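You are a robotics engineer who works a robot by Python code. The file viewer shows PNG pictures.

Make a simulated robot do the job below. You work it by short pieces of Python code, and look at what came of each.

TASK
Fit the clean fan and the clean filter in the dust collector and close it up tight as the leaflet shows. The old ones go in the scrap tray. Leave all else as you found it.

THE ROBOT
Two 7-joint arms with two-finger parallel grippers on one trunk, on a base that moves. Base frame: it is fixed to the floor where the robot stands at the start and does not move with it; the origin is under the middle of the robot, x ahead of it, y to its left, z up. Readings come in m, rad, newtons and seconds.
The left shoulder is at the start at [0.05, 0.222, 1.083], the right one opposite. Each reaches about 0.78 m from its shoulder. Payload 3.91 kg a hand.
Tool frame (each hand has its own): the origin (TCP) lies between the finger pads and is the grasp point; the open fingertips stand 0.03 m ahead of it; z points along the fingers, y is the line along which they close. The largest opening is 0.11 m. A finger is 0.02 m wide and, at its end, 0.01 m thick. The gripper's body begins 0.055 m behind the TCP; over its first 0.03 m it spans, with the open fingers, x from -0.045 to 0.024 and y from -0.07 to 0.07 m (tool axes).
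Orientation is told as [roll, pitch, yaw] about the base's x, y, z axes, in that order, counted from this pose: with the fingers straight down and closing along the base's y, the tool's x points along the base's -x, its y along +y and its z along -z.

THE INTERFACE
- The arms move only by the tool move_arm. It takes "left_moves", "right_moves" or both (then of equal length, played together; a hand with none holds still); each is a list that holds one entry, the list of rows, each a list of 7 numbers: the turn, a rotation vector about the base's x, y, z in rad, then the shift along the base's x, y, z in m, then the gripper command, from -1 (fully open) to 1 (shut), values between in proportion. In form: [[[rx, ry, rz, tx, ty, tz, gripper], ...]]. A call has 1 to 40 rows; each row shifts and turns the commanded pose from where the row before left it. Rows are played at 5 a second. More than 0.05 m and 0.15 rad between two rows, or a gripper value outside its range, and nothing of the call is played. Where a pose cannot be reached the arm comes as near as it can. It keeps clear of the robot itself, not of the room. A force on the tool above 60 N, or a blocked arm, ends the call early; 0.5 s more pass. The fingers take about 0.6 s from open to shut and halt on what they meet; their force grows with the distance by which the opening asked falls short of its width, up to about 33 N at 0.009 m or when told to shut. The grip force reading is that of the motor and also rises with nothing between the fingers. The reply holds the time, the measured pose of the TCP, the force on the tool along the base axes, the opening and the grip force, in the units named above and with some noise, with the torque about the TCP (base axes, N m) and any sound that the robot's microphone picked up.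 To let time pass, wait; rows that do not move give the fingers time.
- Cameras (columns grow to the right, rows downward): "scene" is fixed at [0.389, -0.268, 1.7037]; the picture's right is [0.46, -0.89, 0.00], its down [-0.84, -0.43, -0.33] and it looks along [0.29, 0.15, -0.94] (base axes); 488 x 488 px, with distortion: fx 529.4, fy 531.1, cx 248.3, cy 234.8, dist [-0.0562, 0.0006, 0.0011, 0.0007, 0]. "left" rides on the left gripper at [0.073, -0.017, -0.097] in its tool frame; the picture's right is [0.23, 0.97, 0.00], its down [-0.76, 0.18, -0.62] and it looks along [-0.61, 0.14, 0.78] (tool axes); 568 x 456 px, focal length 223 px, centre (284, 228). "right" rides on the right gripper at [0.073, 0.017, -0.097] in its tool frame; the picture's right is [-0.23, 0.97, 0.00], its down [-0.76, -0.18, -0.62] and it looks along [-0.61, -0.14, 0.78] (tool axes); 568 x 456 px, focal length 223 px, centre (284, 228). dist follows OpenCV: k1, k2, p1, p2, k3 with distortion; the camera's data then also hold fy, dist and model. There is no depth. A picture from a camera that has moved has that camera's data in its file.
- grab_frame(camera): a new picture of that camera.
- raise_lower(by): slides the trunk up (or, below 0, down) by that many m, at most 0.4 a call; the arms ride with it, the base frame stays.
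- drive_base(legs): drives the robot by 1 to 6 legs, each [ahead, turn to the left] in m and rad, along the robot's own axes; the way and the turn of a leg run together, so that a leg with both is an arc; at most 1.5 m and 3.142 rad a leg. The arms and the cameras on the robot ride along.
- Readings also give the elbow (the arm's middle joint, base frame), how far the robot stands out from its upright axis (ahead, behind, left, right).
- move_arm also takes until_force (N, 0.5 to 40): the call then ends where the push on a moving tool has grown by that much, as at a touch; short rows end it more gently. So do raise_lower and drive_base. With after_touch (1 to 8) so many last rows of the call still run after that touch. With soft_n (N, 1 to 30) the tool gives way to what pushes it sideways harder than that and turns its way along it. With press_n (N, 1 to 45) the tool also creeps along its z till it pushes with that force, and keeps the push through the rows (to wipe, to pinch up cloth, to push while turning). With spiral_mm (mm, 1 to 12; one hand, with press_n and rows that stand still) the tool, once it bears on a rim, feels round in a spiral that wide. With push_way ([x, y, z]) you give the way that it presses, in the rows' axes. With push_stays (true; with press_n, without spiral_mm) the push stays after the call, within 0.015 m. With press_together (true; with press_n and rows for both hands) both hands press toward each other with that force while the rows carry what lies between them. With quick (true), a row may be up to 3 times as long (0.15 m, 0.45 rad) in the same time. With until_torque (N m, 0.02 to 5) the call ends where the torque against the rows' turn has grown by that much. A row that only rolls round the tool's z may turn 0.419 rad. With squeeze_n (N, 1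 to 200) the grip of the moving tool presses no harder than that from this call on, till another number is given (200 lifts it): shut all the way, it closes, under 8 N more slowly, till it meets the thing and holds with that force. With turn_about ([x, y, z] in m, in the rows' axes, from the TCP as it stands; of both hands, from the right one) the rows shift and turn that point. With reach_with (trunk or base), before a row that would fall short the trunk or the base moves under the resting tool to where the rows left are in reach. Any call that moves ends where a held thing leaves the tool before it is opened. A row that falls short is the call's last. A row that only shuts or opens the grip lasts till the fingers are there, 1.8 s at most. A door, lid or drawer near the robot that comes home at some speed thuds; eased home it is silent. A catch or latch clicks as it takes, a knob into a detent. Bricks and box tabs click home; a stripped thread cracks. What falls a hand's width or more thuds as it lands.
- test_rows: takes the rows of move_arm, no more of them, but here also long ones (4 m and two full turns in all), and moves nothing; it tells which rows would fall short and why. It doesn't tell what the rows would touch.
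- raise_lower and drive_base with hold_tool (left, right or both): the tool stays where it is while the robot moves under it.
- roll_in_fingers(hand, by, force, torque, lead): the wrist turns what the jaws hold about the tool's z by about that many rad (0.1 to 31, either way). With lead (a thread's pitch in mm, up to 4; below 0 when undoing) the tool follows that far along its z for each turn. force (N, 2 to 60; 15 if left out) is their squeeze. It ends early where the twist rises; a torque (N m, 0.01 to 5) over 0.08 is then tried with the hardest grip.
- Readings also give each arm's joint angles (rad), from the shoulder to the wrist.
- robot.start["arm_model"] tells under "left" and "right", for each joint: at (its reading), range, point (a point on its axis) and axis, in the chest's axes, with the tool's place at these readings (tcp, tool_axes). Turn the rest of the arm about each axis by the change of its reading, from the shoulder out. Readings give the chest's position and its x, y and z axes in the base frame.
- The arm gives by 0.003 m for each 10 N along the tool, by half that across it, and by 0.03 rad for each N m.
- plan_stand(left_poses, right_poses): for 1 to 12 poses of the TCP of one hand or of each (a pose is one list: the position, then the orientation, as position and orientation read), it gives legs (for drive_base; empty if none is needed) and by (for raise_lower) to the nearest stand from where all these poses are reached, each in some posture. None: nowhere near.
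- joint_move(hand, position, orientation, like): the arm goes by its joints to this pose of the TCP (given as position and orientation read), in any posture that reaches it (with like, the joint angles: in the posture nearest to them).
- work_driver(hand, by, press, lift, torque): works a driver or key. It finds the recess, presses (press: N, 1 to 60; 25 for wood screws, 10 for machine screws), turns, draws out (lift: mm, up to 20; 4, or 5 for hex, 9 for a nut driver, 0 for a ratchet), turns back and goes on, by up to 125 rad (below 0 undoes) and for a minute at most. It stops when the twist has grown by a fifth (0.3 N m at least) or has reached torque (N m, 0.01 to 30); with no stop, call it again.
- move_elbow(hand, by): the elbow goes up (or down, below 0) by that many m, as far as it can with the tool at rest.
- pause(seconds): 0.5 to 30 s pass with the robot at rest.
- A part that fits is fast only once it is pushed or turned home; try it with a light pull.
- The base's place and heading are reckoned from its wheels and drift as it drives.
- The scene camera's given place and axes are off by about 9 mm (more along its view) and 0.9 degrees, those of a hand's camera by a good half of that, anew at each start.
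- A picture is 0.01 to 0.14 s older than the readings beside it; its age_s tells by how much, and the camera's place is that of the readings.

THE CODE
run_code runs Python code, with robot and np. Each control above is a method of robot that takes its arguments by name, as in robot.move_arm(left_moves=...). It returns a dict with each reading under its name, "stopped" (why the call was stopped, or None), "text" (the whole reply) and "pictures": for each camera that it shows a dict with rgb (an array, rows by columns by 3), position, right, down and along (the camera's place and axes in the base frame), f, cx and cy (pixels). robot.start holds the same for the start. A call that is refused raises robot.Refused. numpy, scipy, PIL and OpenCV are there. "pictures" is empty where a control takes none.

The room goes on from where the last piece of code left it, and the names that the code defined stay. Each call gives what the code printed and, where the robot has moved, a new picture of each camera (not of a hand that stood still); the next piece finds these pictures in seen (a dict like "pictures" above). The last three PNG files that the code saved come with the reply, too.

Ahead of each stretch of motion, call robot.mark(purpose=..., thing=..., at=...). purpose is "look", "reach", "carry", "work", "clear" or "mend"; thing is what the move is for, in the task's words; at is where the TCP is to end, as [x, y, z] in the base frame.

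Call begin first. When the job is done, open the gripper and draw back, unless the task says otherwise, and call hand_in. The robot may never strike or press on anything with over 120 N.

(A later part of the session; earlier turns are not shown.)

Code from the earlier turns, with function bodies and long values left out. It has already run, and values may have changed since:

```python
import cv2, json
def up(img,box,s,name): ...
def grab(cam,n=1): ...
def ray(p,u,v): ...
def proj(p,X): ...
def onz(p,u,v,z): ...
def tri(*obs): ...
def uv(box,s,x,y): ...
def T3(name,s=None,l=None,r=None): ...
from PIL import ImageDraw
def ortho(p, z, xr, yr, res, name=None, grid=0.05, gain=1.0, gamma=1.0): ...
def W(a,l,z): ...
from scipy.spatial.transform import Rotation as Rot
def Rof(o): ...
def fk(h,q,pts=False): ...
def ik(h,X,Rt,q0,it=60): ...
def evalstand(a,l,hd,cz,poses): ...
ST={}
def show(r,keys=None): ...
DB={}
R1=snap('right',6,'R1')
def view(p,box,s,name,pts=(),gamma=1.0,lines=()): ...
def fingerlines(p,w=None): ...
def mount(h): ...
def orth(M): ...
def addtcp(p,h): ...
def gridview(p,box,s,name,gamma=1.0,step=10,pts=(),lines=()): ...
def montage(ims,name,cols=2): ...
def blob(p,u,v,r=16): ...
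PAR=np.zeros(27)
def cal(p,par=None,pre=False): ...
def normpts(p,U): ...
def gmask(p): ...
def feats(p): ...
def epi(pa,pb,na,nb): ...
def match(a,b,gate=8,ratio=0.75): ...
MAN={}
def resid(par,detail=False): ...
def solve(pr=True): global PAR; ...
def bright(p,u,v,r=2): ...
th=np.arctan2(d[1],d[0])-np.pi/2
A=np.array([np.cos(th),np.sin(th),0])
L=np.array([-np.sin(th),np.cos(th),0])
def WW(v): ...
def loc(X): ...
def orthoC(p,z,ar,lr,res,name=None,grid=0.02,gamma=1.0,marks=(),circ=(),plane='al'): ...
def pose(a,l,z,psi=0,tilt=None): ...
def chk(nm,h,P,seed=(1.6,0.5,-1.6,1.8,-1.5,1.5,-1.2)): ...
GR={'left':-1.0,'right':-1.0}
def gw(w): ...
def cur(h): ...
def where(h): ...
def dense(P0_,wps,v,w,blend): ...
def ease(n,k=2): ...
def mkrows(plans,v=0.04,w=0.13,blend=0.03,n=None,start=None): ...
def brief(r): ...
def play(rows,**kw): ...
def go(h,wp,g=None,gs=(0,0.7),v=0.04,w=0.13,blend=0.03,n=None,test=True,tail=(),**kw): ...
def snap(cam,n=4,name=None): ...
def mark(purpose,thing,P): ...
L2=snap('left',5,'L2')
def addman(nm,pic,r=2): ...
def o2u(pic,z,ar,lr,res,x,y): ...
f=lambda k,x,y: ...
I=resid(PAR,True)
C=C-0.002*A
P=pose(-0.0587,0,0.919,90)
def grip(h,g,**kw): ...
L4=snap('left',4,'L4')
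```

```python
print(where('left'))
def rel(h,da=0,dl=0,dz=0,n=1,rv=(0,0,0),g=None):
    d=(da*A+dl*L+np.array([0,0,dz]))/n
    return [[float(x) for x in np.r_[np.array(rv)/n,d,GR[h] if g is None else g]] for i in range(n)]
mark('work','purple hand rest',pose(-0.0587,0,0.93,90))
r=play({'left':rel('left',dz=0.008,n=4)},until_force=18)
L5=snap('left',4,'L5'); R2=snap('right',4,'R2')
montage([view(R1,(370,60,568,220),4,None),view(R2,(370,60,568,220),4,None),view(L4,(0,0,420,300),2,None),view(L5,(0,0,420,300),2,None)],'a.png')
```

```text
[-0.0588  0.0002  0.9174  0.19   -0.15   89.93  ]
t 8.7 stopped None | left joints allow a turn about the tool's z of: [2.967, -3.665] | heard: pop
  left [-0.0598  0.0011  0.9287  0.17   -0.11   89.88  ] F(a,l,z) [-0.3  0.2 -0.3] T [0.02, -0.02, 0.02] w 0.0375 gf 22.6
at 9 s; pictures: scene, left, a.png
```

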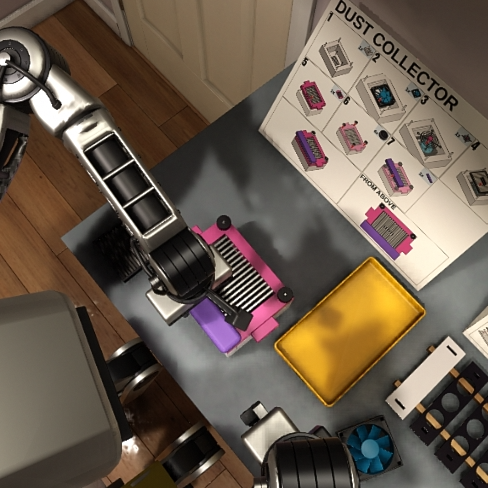

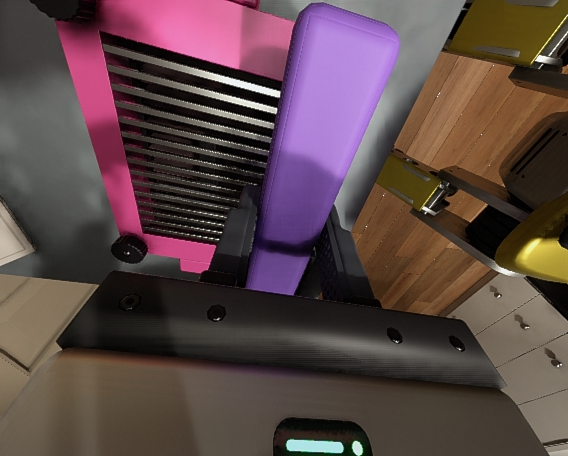

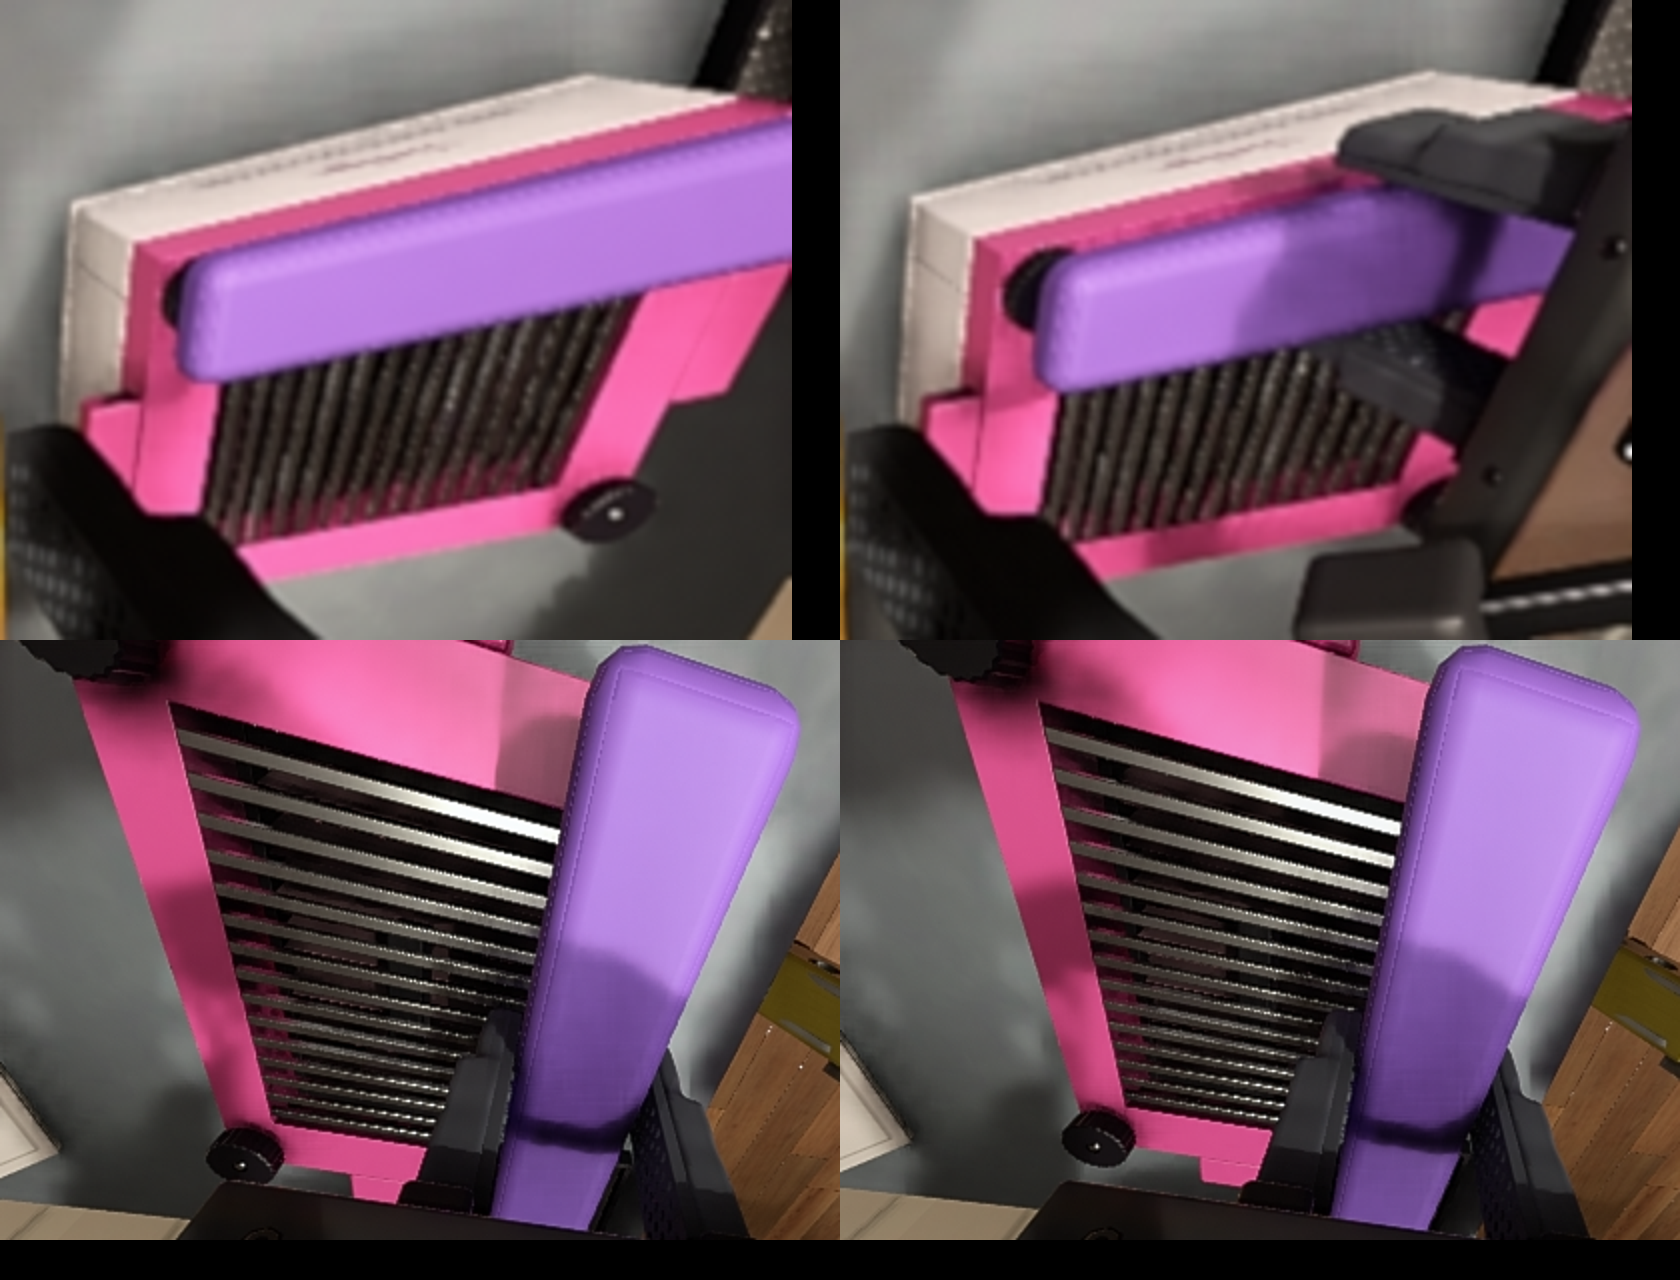

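```python
mark('carry','purple hand rest',pose(0.125,0.215,0.85,0))
r=go('left',[pose(-0.059,0.001,0.975,90),pose(0.05,0.15,0.975,30),pose(0.125,0.215,0.93,0),pose(0.125,0.215,0.875,0)])
L6=snap('left',4,'L6'); R3=snap('right',5,'R3'); S2=snap('scene',5,'S2')
montage([orthoC(DB[k],0.878,(-0.1,0.09),(-0.12,0.12),0.0003,gamma=0.8) for k in ('S0','S2','R1','R3')],'a.png')
view(R3,(370,60,568,220),7,'b.png')
```

```text
t 13.1 stopped None | left joints allow a turn about the tool's z of: [0.524, -5.411]
  left [ 0.1247  0.2148  0.8747  0.25    0.25   -0.18  ] F(a,l,z) [-0.6  0.4 -1. ] T [-0.05, 0.01, 0.02] w 0.0375 gf 22.0
at 13 s; pictures: scene, left, a.png, b.png
```

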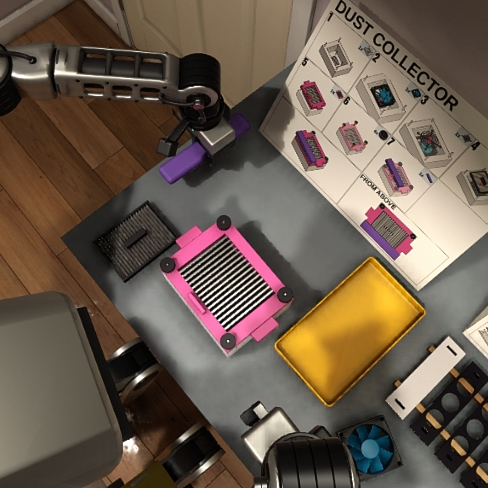

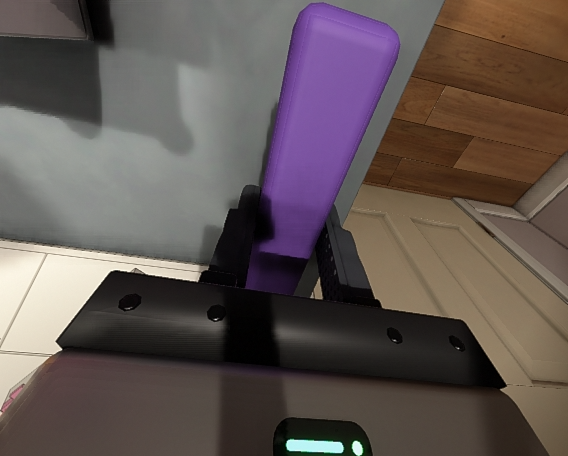

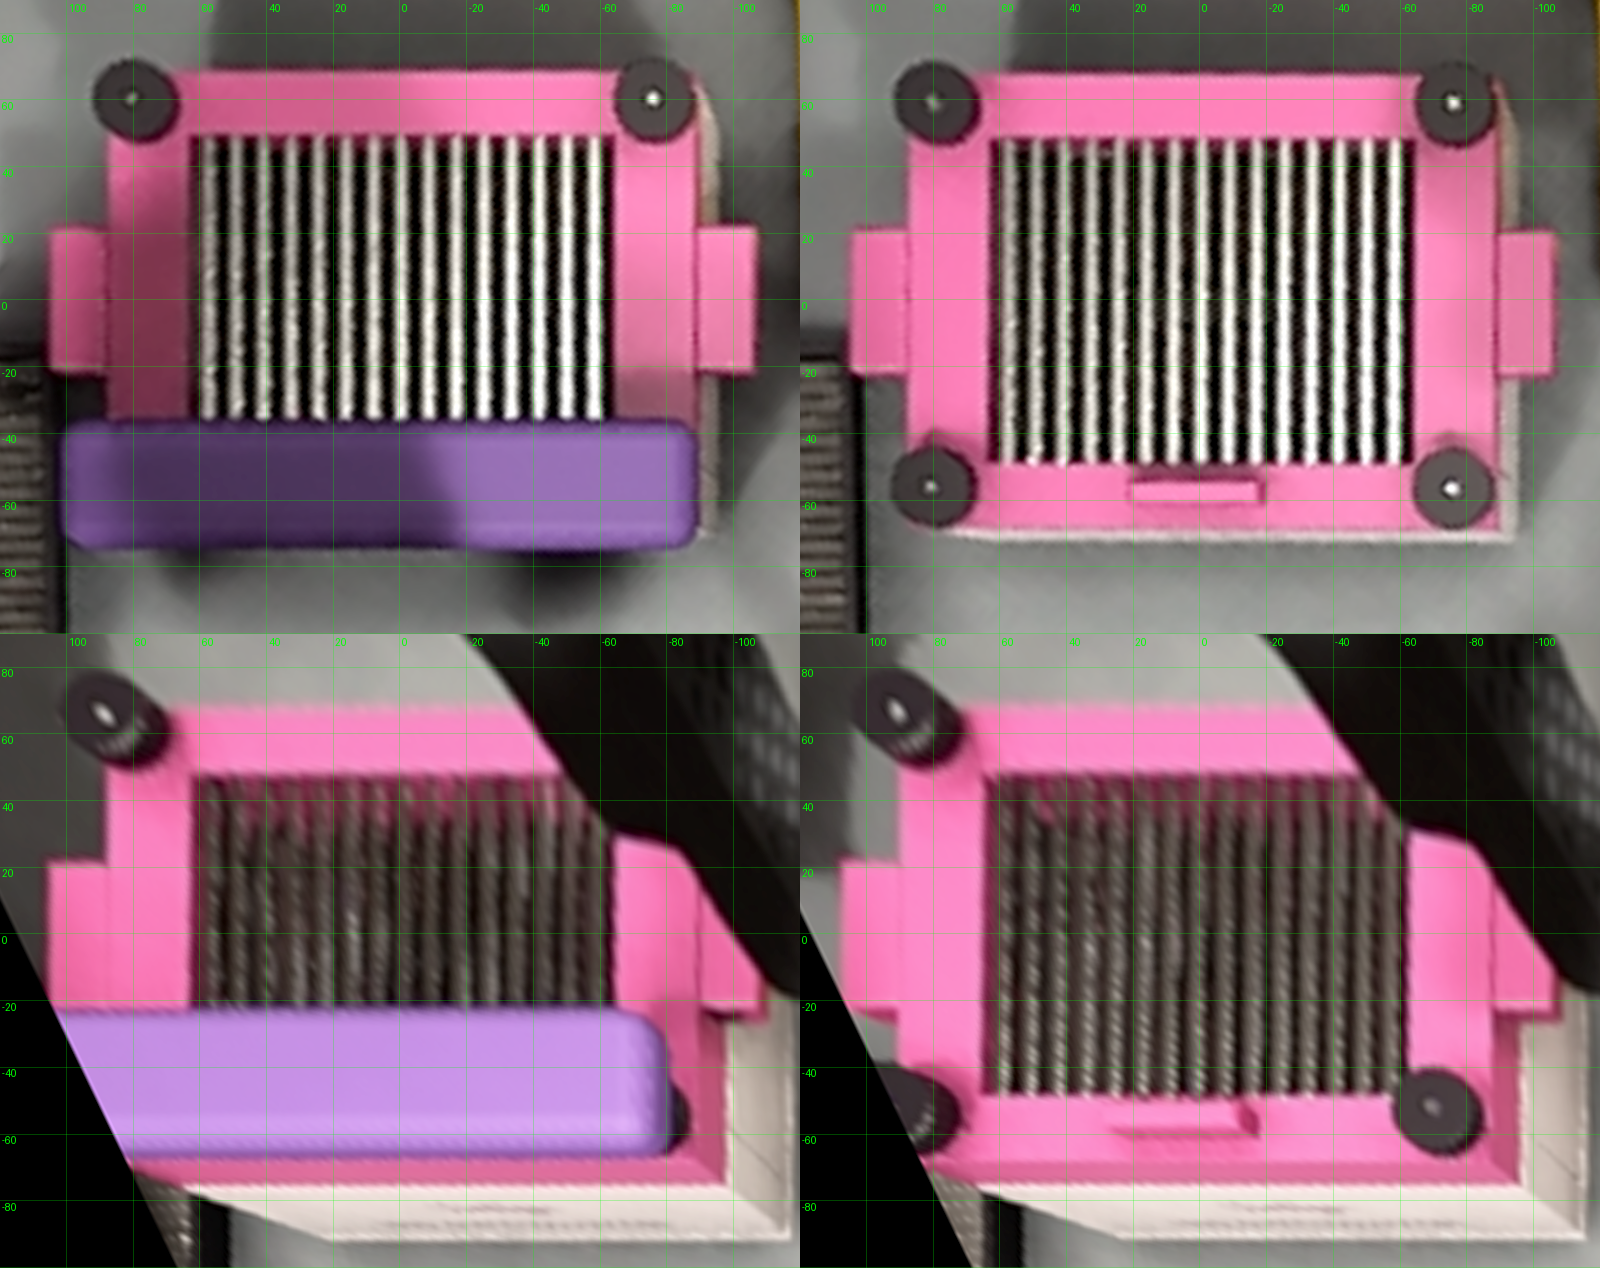

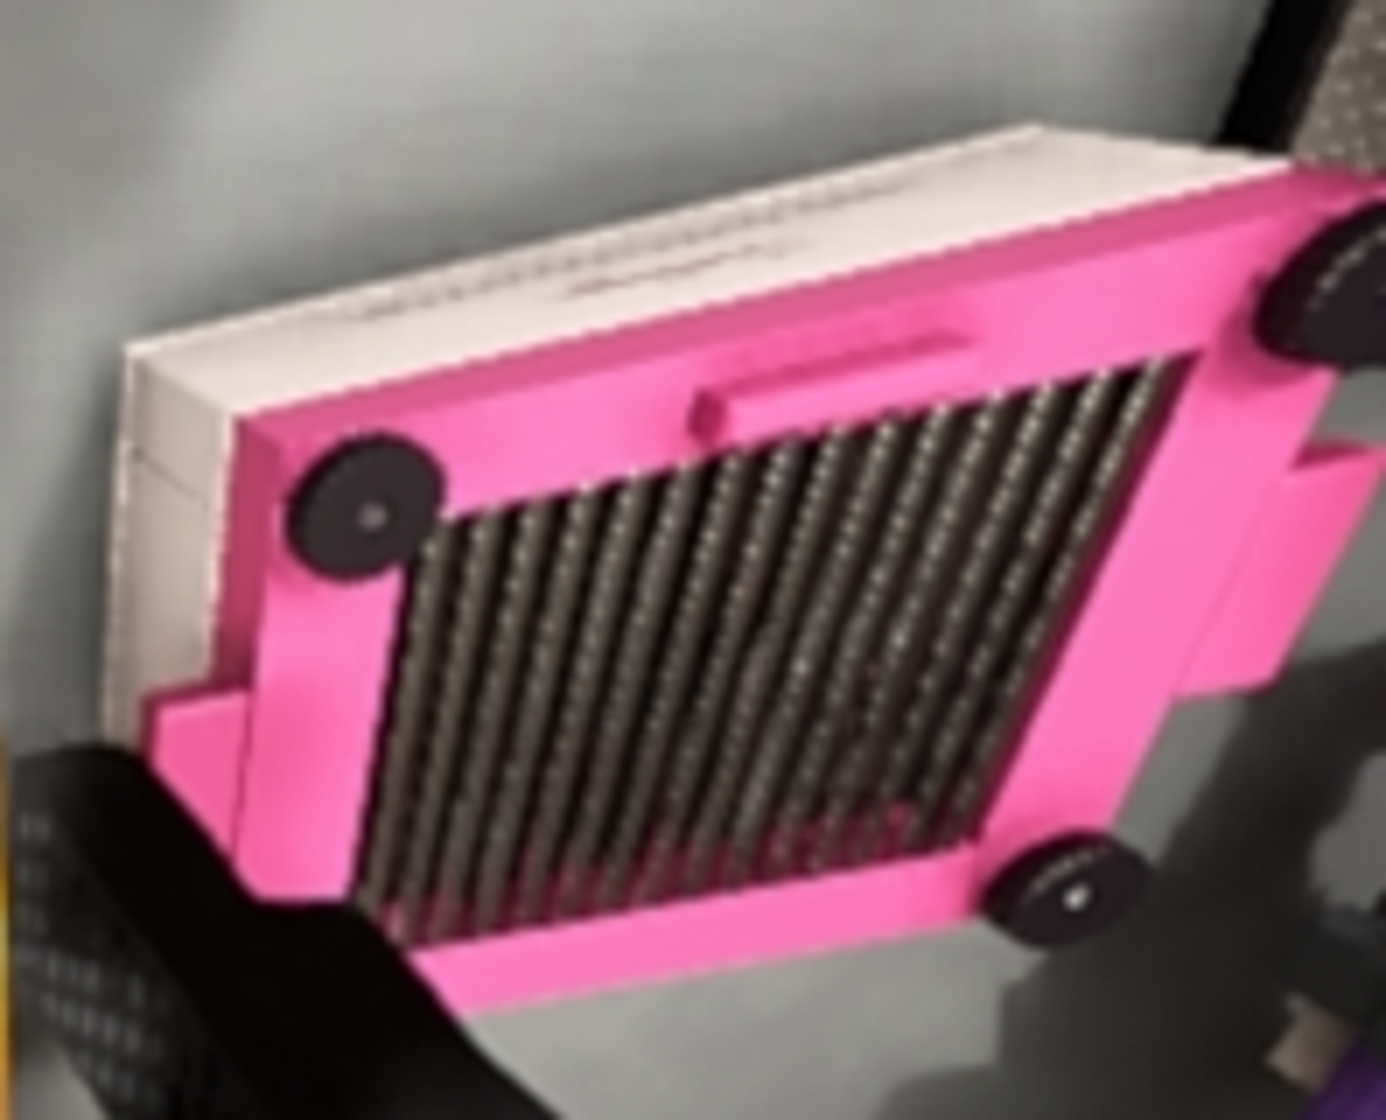

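```python
print(R1['tcp'],R2['tcp'],R3['tcp'])
r=go('left',[pose(0.125,0.215,0.846,0)],v=0.02)
r=play({'left':rel('left',dz=-0.016,n=8)},until_force=3)
```

```text
[ 0.35990526 -0.33374887  1.08188944] [ 0.36173586 -0.33309101  1.08229412] [ 0.36172356 -0.33310484  1.08229317]
t 14.1 stopped None | left joints allow a turn about the tool's z of: [0.524, -5.411]
  left [ 0.1259  0.2167  0.8467 -0.06   -0.15   -0.18  ] F(a,l,z) [-0.1  0.5 -0.3] T [0.04, 0.02, 0.04] w 0.0375 gf 22.1
t 16.4 stopped stopped in row 8 (left hand): the force on the tool changed by as much as was asked; the commanded pose now lies on the row's line, as far along as the tool got | left joints allow a turn about the tool's z of: [0.524, -5.411] | stopped in row 8 (left hand): the force on the tool changed by as much as was asked; the commanded pose now lies on the row's line, as far along as the tool got
  left [ 0.1257  0.2157  0.8347 -0.14   -0.1    -0.07  ] F(a,l,z) [0.6 0.5 0.1] T [0.03, -0.04, -0.03] w 0.0375 gf 22.6
at 16 s; pictures: scene, left
```

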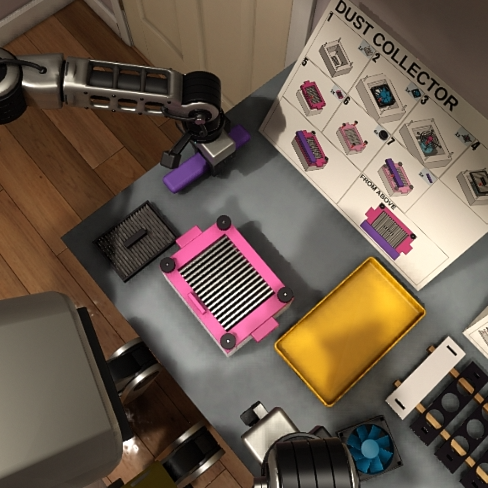

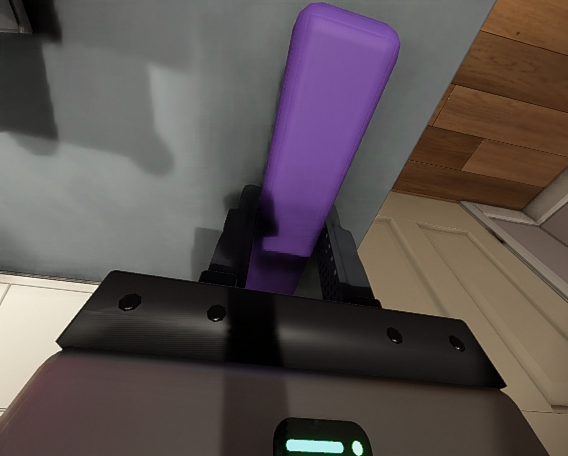

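```python
print(ST['robot x, y, heading'],ST['chest position'])
REST_DOWN=cur('left')
mark('clear','purple hand rest',pose(0.125,0.215,0.90,0))
r=grip('left',gw(0.056))
L7=snap('left',4,'L7')
mark('reach','far left knurled nut',pose(0.057,0.0775,0.91,0))
r=go('left',[pose(0.125,0.215,0.93,0),pose(0.075,0.11,0.95,0),pose(0.057,0.0775,0.935,0)],g=gw(0.042),gs=(0.35,0.9))
L8=snap('left',5,'L8'); S3=snap('scene',5,'S3')
montage([orthoC(L8,0.8885,(0.02,0.10),(0.04,0.12),0.0001,grid=0.01,gamma=0.6,circ=[(0.057,0.0775,0.012)]),view(L8,(200,60,360,220),5,None,gamma=0.7)],'a.png')
```

```text
[0.1874, -0.0399, -0.432] [0.1863, -0.0398, 1.0813]
t 17.3 stopped None | left_mean force: [-0.19, -0.1, -0.06] | right_mean force: [0.18, -0.07, 0.05] | left joints allow a turn about the tool's z of: [0.524, -5.411]
  left [ 0.1256  0.2158  0.8347 -0.14   -0.1    -0.06  ] F(a,l,z) [-0.4 -0.9 -0.1] T [-0.01, 0.02, 0.03] w 0.0565 gf 0.0
t 19.5 stopped None | left joints allow a turn about the tool's z of: [0.873, -5.236]
  left [ 0.0562  0.0758  0.9346  0.23   -0.35    0.39  ] F(a,l,z) [-0.5 -0.1 -1. ] T [0.02, 0.03, 0.01] w 0.0428 gf 0.1
at 20 s; pictures: scene, left, a.png
```

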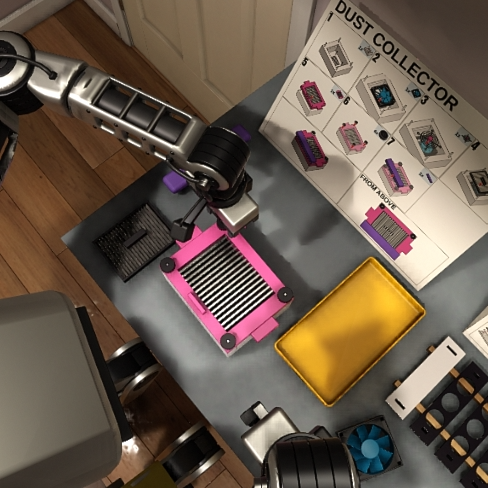

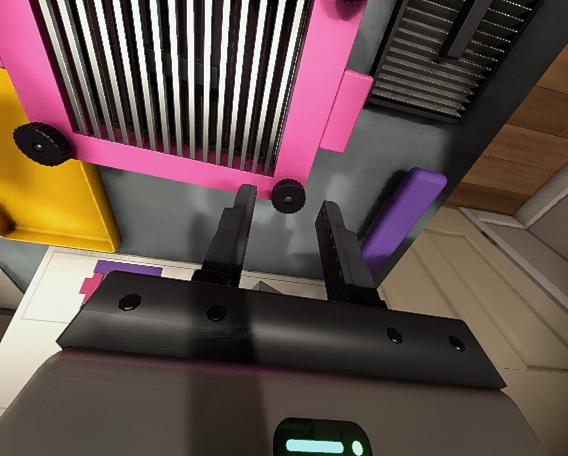

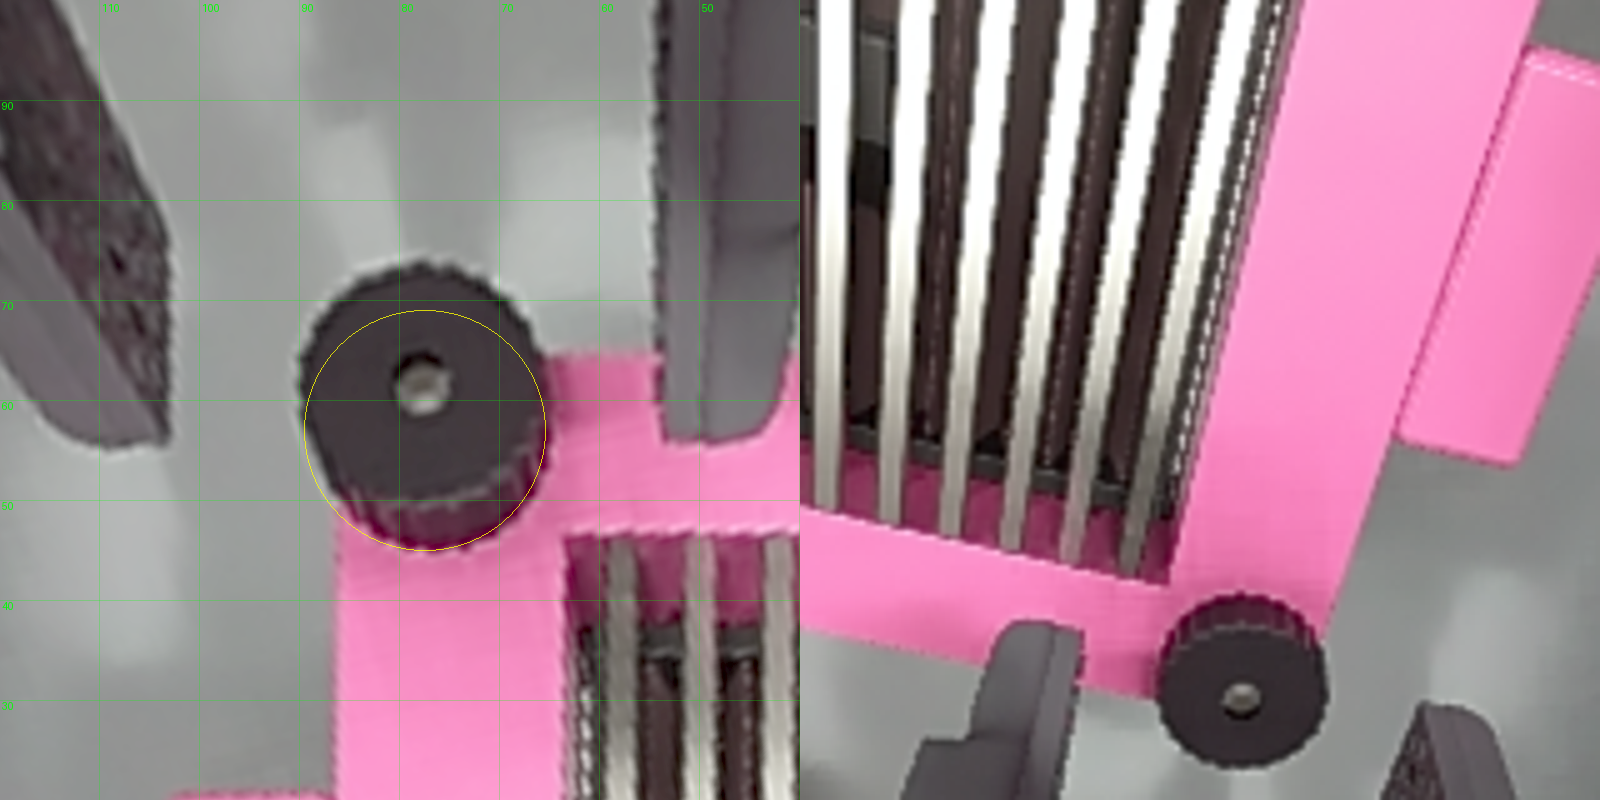

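```python
R4=snap('right',5,'R4')
def flow(a,b,boxes):
    for x0,y0,x1,y1 in boxes:
        ga=cv2.cvtColor(a['rgb'],cv2.COLOR_RGB2GRAY).astype(np.float32)[y0:y1,x0:x1]; gb=cv2.cvtColor(b['rgb'],cv2.COLOR_RGB2GRAY).astype(np.float32)[y0:y1,x0:x1]
        M=np.eye(2,3,dtype=np.float32); c,M=cv2.findTransformECC(ga,gb,M,cv2.MOTION_TRANSLATION,(3,100,1e-5),None,3)
        u=((x0+x1)/2,(y0+y1)/2); z=0.8 if y0>100 else 0
        if a['cam']=='scene': print('  seen',M[:,2].round(2),round(c,3)); continue
        X=onz(cal(a),*u,z); print('  seen',M[:,2].round(2),'expected',(proj(cal(b),X)-u).round(2),round(c,3))
bx=[(215,160,280,220),(10,170,110,260),(290,155,350,200),(100,10,220,90)]
for a,b in (('R1','R2'),('R2','R3'),('R3','R4')):
    print(a,b,((DB[b]['tcp']-DB[a]['tcp'])*1000).round(2),(Rot.from_matrix(DB[b]['Rt']@DB[a]['Rt'].T).as_rotvec()*1000).round(2)); flow(DB[a],DB[b],bx)
print([DB[k]['age_s'] for k in DB])
for a,b in (('S0','S2'),('S2','S3')): flow(DB[a],DB[b],[(240,270,300,345),(335,415,405,480)])
```

```text
R1 R2 [1.83 0.66 0.4 ] [ 0.83 -0.72  1.31]
  seen [-0.05 -0.1 ] expected [-1.16 -0.63] 0.997
  seen [-0.02 -0.07] expected [-1.62 -0.64] 0.998
  seen [-0.08 -0.16] expected [-1.12 -0.61] 0.993
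  seen [-0.06 -0.08] expected [-0.84 -0.56] 0.995
R2 R3 [-0.01 -0.01 -0.  ] [-0.15  0.13  0.01]
  seen [ 0.04 -0.04] expected [ 0.04 -0.  ] 0.999
  seen [ 0.04 -0.05] expected [ 0.07 -0.02] 0.999
  seen [0.01 0.01] expected [0.04 0.01] 1.0
  seen [ 0.09 -0.01] expected [0.07 0.  ] 0.999
R3 R4 [-0.3   0.74  0.03] [ 1.67 -0.16 -0.42]
  seen [0.02 0.05] expected [-0.35  0.5 ] 0.999
  seen [0.04 0.05] expected [-0.3   0.67] 0.998
  seen [0.04 0.  ] expected [-0.46  0.45] 0.999
  seen [-0.01  0.05] expected [-0.39  0.58] 0.998
[0.042, 0.031, 0.065, 0.035, 0.025, 0.058, 0.027, 0.038, 0.018, 0.048, 0.037, 0.032, 0.022, 0.055, 0.047, 0.043, 0.099, 0.032]
  seen [-0.71  0.6 ] 0.86
  seen [-0.01 -0.44] 0.763
  seen [-0.  0.] 1.0
  seen [ 0.06 -0.01] 0.999
at 20 s; pictures: none, as the robot has not moved
```

```python
from scipy.ndimage import map_coordinates, gaussian_filter1d
def pert(q,d,tcp):
    q=dict(q); R=Rot.from_rotvec(d[3:]).as_matrix()
    q['position']=tcp+d[:3]+R@(q['position']-tcp)
    for k in ('right','down','along'): q[k]=R@q[k]
    return q
def edgepts(p,q,P0_,P1_,n=10,rad=3.0,mask=None,thr=12,fn=None):
    t=np.linspace(0,1,n)[:,None]; X=P0_*(1-t)+P1_*t
    if np.any((X-q['position'])@q['along']<0.02): return np.zeros((0,2))
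    U=proj(q,X); T=proj(q,X+1e-4*(P1_-P0_)/np.linalg.norm(P1_-P0_))-U; T/=np.linalg.norm(T,axis=1,keepdims=True)
    return edgesearch(p,U,T,rad,mask,thr,fn)
def edgesearch(p,U,T,rad=3.0,mask=None,thr=12,fn=None,along=(-1,0,1)):
    img=p['rgb'].astype(float); img=img if fn is None else fn(img)[...,None]; Hh,Ww=img.shape[:2]; s=np.arange(-rad-1,rad+1.01,0.25); out=[]
    for u,t in zip(U,T):
        if not(rad+2<u[0]<Ww-rad-3 and rad+2<u[1]<Hh-rad-3): continue
        if mask is not None and mask[int(u[1]),int(u[0])]==0: continue
        nrm=np.array([-t[1],t[0]]); G=u[None,None]+s[:,None,None]*nrm+np.array(along)[None,:,None]*t
        pr=np.stack([map_coordinates(img[...,c],[G[...,1],G[...,0]],order=1).mean(1) for c in range(img.shape[2])],1)
        g=np.linalg.norm(gaussian_filter1d(pr,2.5,axis=0,order=1,mode='nearest'),axis=1)*4
        i=4+g[4:-4].argmax()
        if g[i]<thr or i in(4,len(g)-5): continue
        o=0.5*(g[i-1]-g[i+1])/(g[i-1]-2*g[i]+g[i+1]); out.append(u+(s[i]+0.25*o)*nrm)
    return np.array(out).reshape(-1,2)
def linedist(q,P0_,P1_,N):
    R=np.array([q['right'],q['down'],q['along']]); n=R@np.cross(P0_-q['position'],P1_-q['position'])
    return (N@n)/np.hypot(n[0],n[1])*q['f']
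def lidframe(ps): # a,l,z,yaw
    R=Rot.from_euler('z',th+ps[3]).as_matrix(); o=WW(ps[:3]); return lambda v:o+np.asarray(v,float)@R.T
def lidsegs(D):
    Ha,Hl,Ga,Gl,Ea,El=D[:6]; S_=[]
    for s in (-1,1):
        S_.append(((s*Ha,-0.06,0),(s*Ha,0.06,0),(s,0,0)))
        S_.append(((s*Ga,-0.058,0),(s*Ga,0.058,0),(-s,0,0)))
        S_.append(((-0.04,s*Gl,0),(0.04,s*Gl,0),(0,-s,0)))
        S_.append(((-0.019,s*El,-D[6]),(0.019,s*El,-D[6]),(0,s,0)))
        for k in (-1,1):
            S_.append(((k*0.026,s*Hl,0),(k*0.041,s*Hl,0),(0,s,0)))
            S_.append(((k*Ea,s*0.092,-D[6]),(k*Ea,s*0.103,-D[6]),(k,0,0)))
    return S_
LD=np.array([0.0685,0.0885,0.049,0.0635,0.022,0.1055,0.0005])
EP={0:np.array([0,0,0.878,0.]),1:np.array([-0.001,-0.0004,0.878,0.])}
EPOCH={'S0':0,'L0':0,'R0':0,'L1':0,'R1':0,'L2':0,'L3':0,'L5':1,'L8':1,'R3':1,'S2':1,'R4':1}
DP={k:np.zeros(6) for k in DB if k[0]!='S'}
def cam(k,par=None,dp=None):
    q=cal(DB[k],par)
    return q if k[0]=='S' else pert(q,DP.setdefault(k,np.zeros(6)) if dp is None else dp,DB[k]['tcp'])
def measure_lid(k,rad=3,ps=None,q=None,p=None,skipfront=None):
    p=DB[k] if p is None else p; q=cam(k) if q is None else q; F=lidframe(EP[EPOCH[k]] if ps is None else ps); m=gmask(p); out={}
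    if skipfront is None: skipfront=EPOCH.get(k)==0 or k=='L5'
    for i,(a,b,nr) in enumerate(lidsegs(LD)):
        if skipfront and min(a[0],b[0])<-0.03 and abs(a[0]-b[0])<0.02: continue
        if skipfront and a[0]<-0.03: a=(-0.02,a[1],a[2])
        Pa,Pb=F(a),F(b); nw=F(nr)-F((0,0,0)); mid=(Pa+Pb)/2; vis=(q['position']-mid)@nw
        if vis>0:
            ua,ub,uc=proj(q,np.array([Pa,Pb,mid-[0,0,0.008]])); tt=(ub-ua)/np.linalg.norm(ub-ua); um=proj(q,mid)
            if abs(tt[0]*(uc-um)[1]-tt[1]*(uc-um)[0])<3.5: continue
            if abs(a[0]-b[0])<1e-6 and abs(abs(a[0])-LD[2])<1e-6: pass
        U=edgepts(p,q,Pa,Pb,n=int(max(3,np.linalg.norm(Pb-Pa)/0.004)),rad=rad,mask=m,fn=lambda im:im[...,0]*1.5-im[...,1]*1.0)
        if len(U)>=2: out[i]=(U,normpts(p,U))
    return out
LE={}
def drawedges(k,name=None,s=2.5,box=None,E=None):
    p=DB[k]; box=box or (0,0,p['rgb'].shape[1],330); F=lidframe(EP[EPOCH[k]])
    im=view(cam(k),box,s,None,lines=[[F(a),F(b)] for a,b,n in lidsegs(LD)],gamma=0.8); d=ImageDraw.Draw(im)
    for U,N in LE[k].values():
        for u in U: x,y=(u[0]-box[0]+0.5)*s-0.5,(u[1]-box[1]+0.5)*s-0.5; d.ellipse([x-1.5,y-1.5,x+1.5,y+1.5],fill=(255,255,0))
    if name: im.save(name)
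    return im
for k in EPOCH: LE[k]=measure_lid(k,rad=5 if k in('L8','L3','L5') else 2.5)
drawedges('L8','a.png'); drawedges('L3','b.png'); drawedges('L2','c.png')
```

```text
at 20 s; pictures: a.png, b.png, c.png
```

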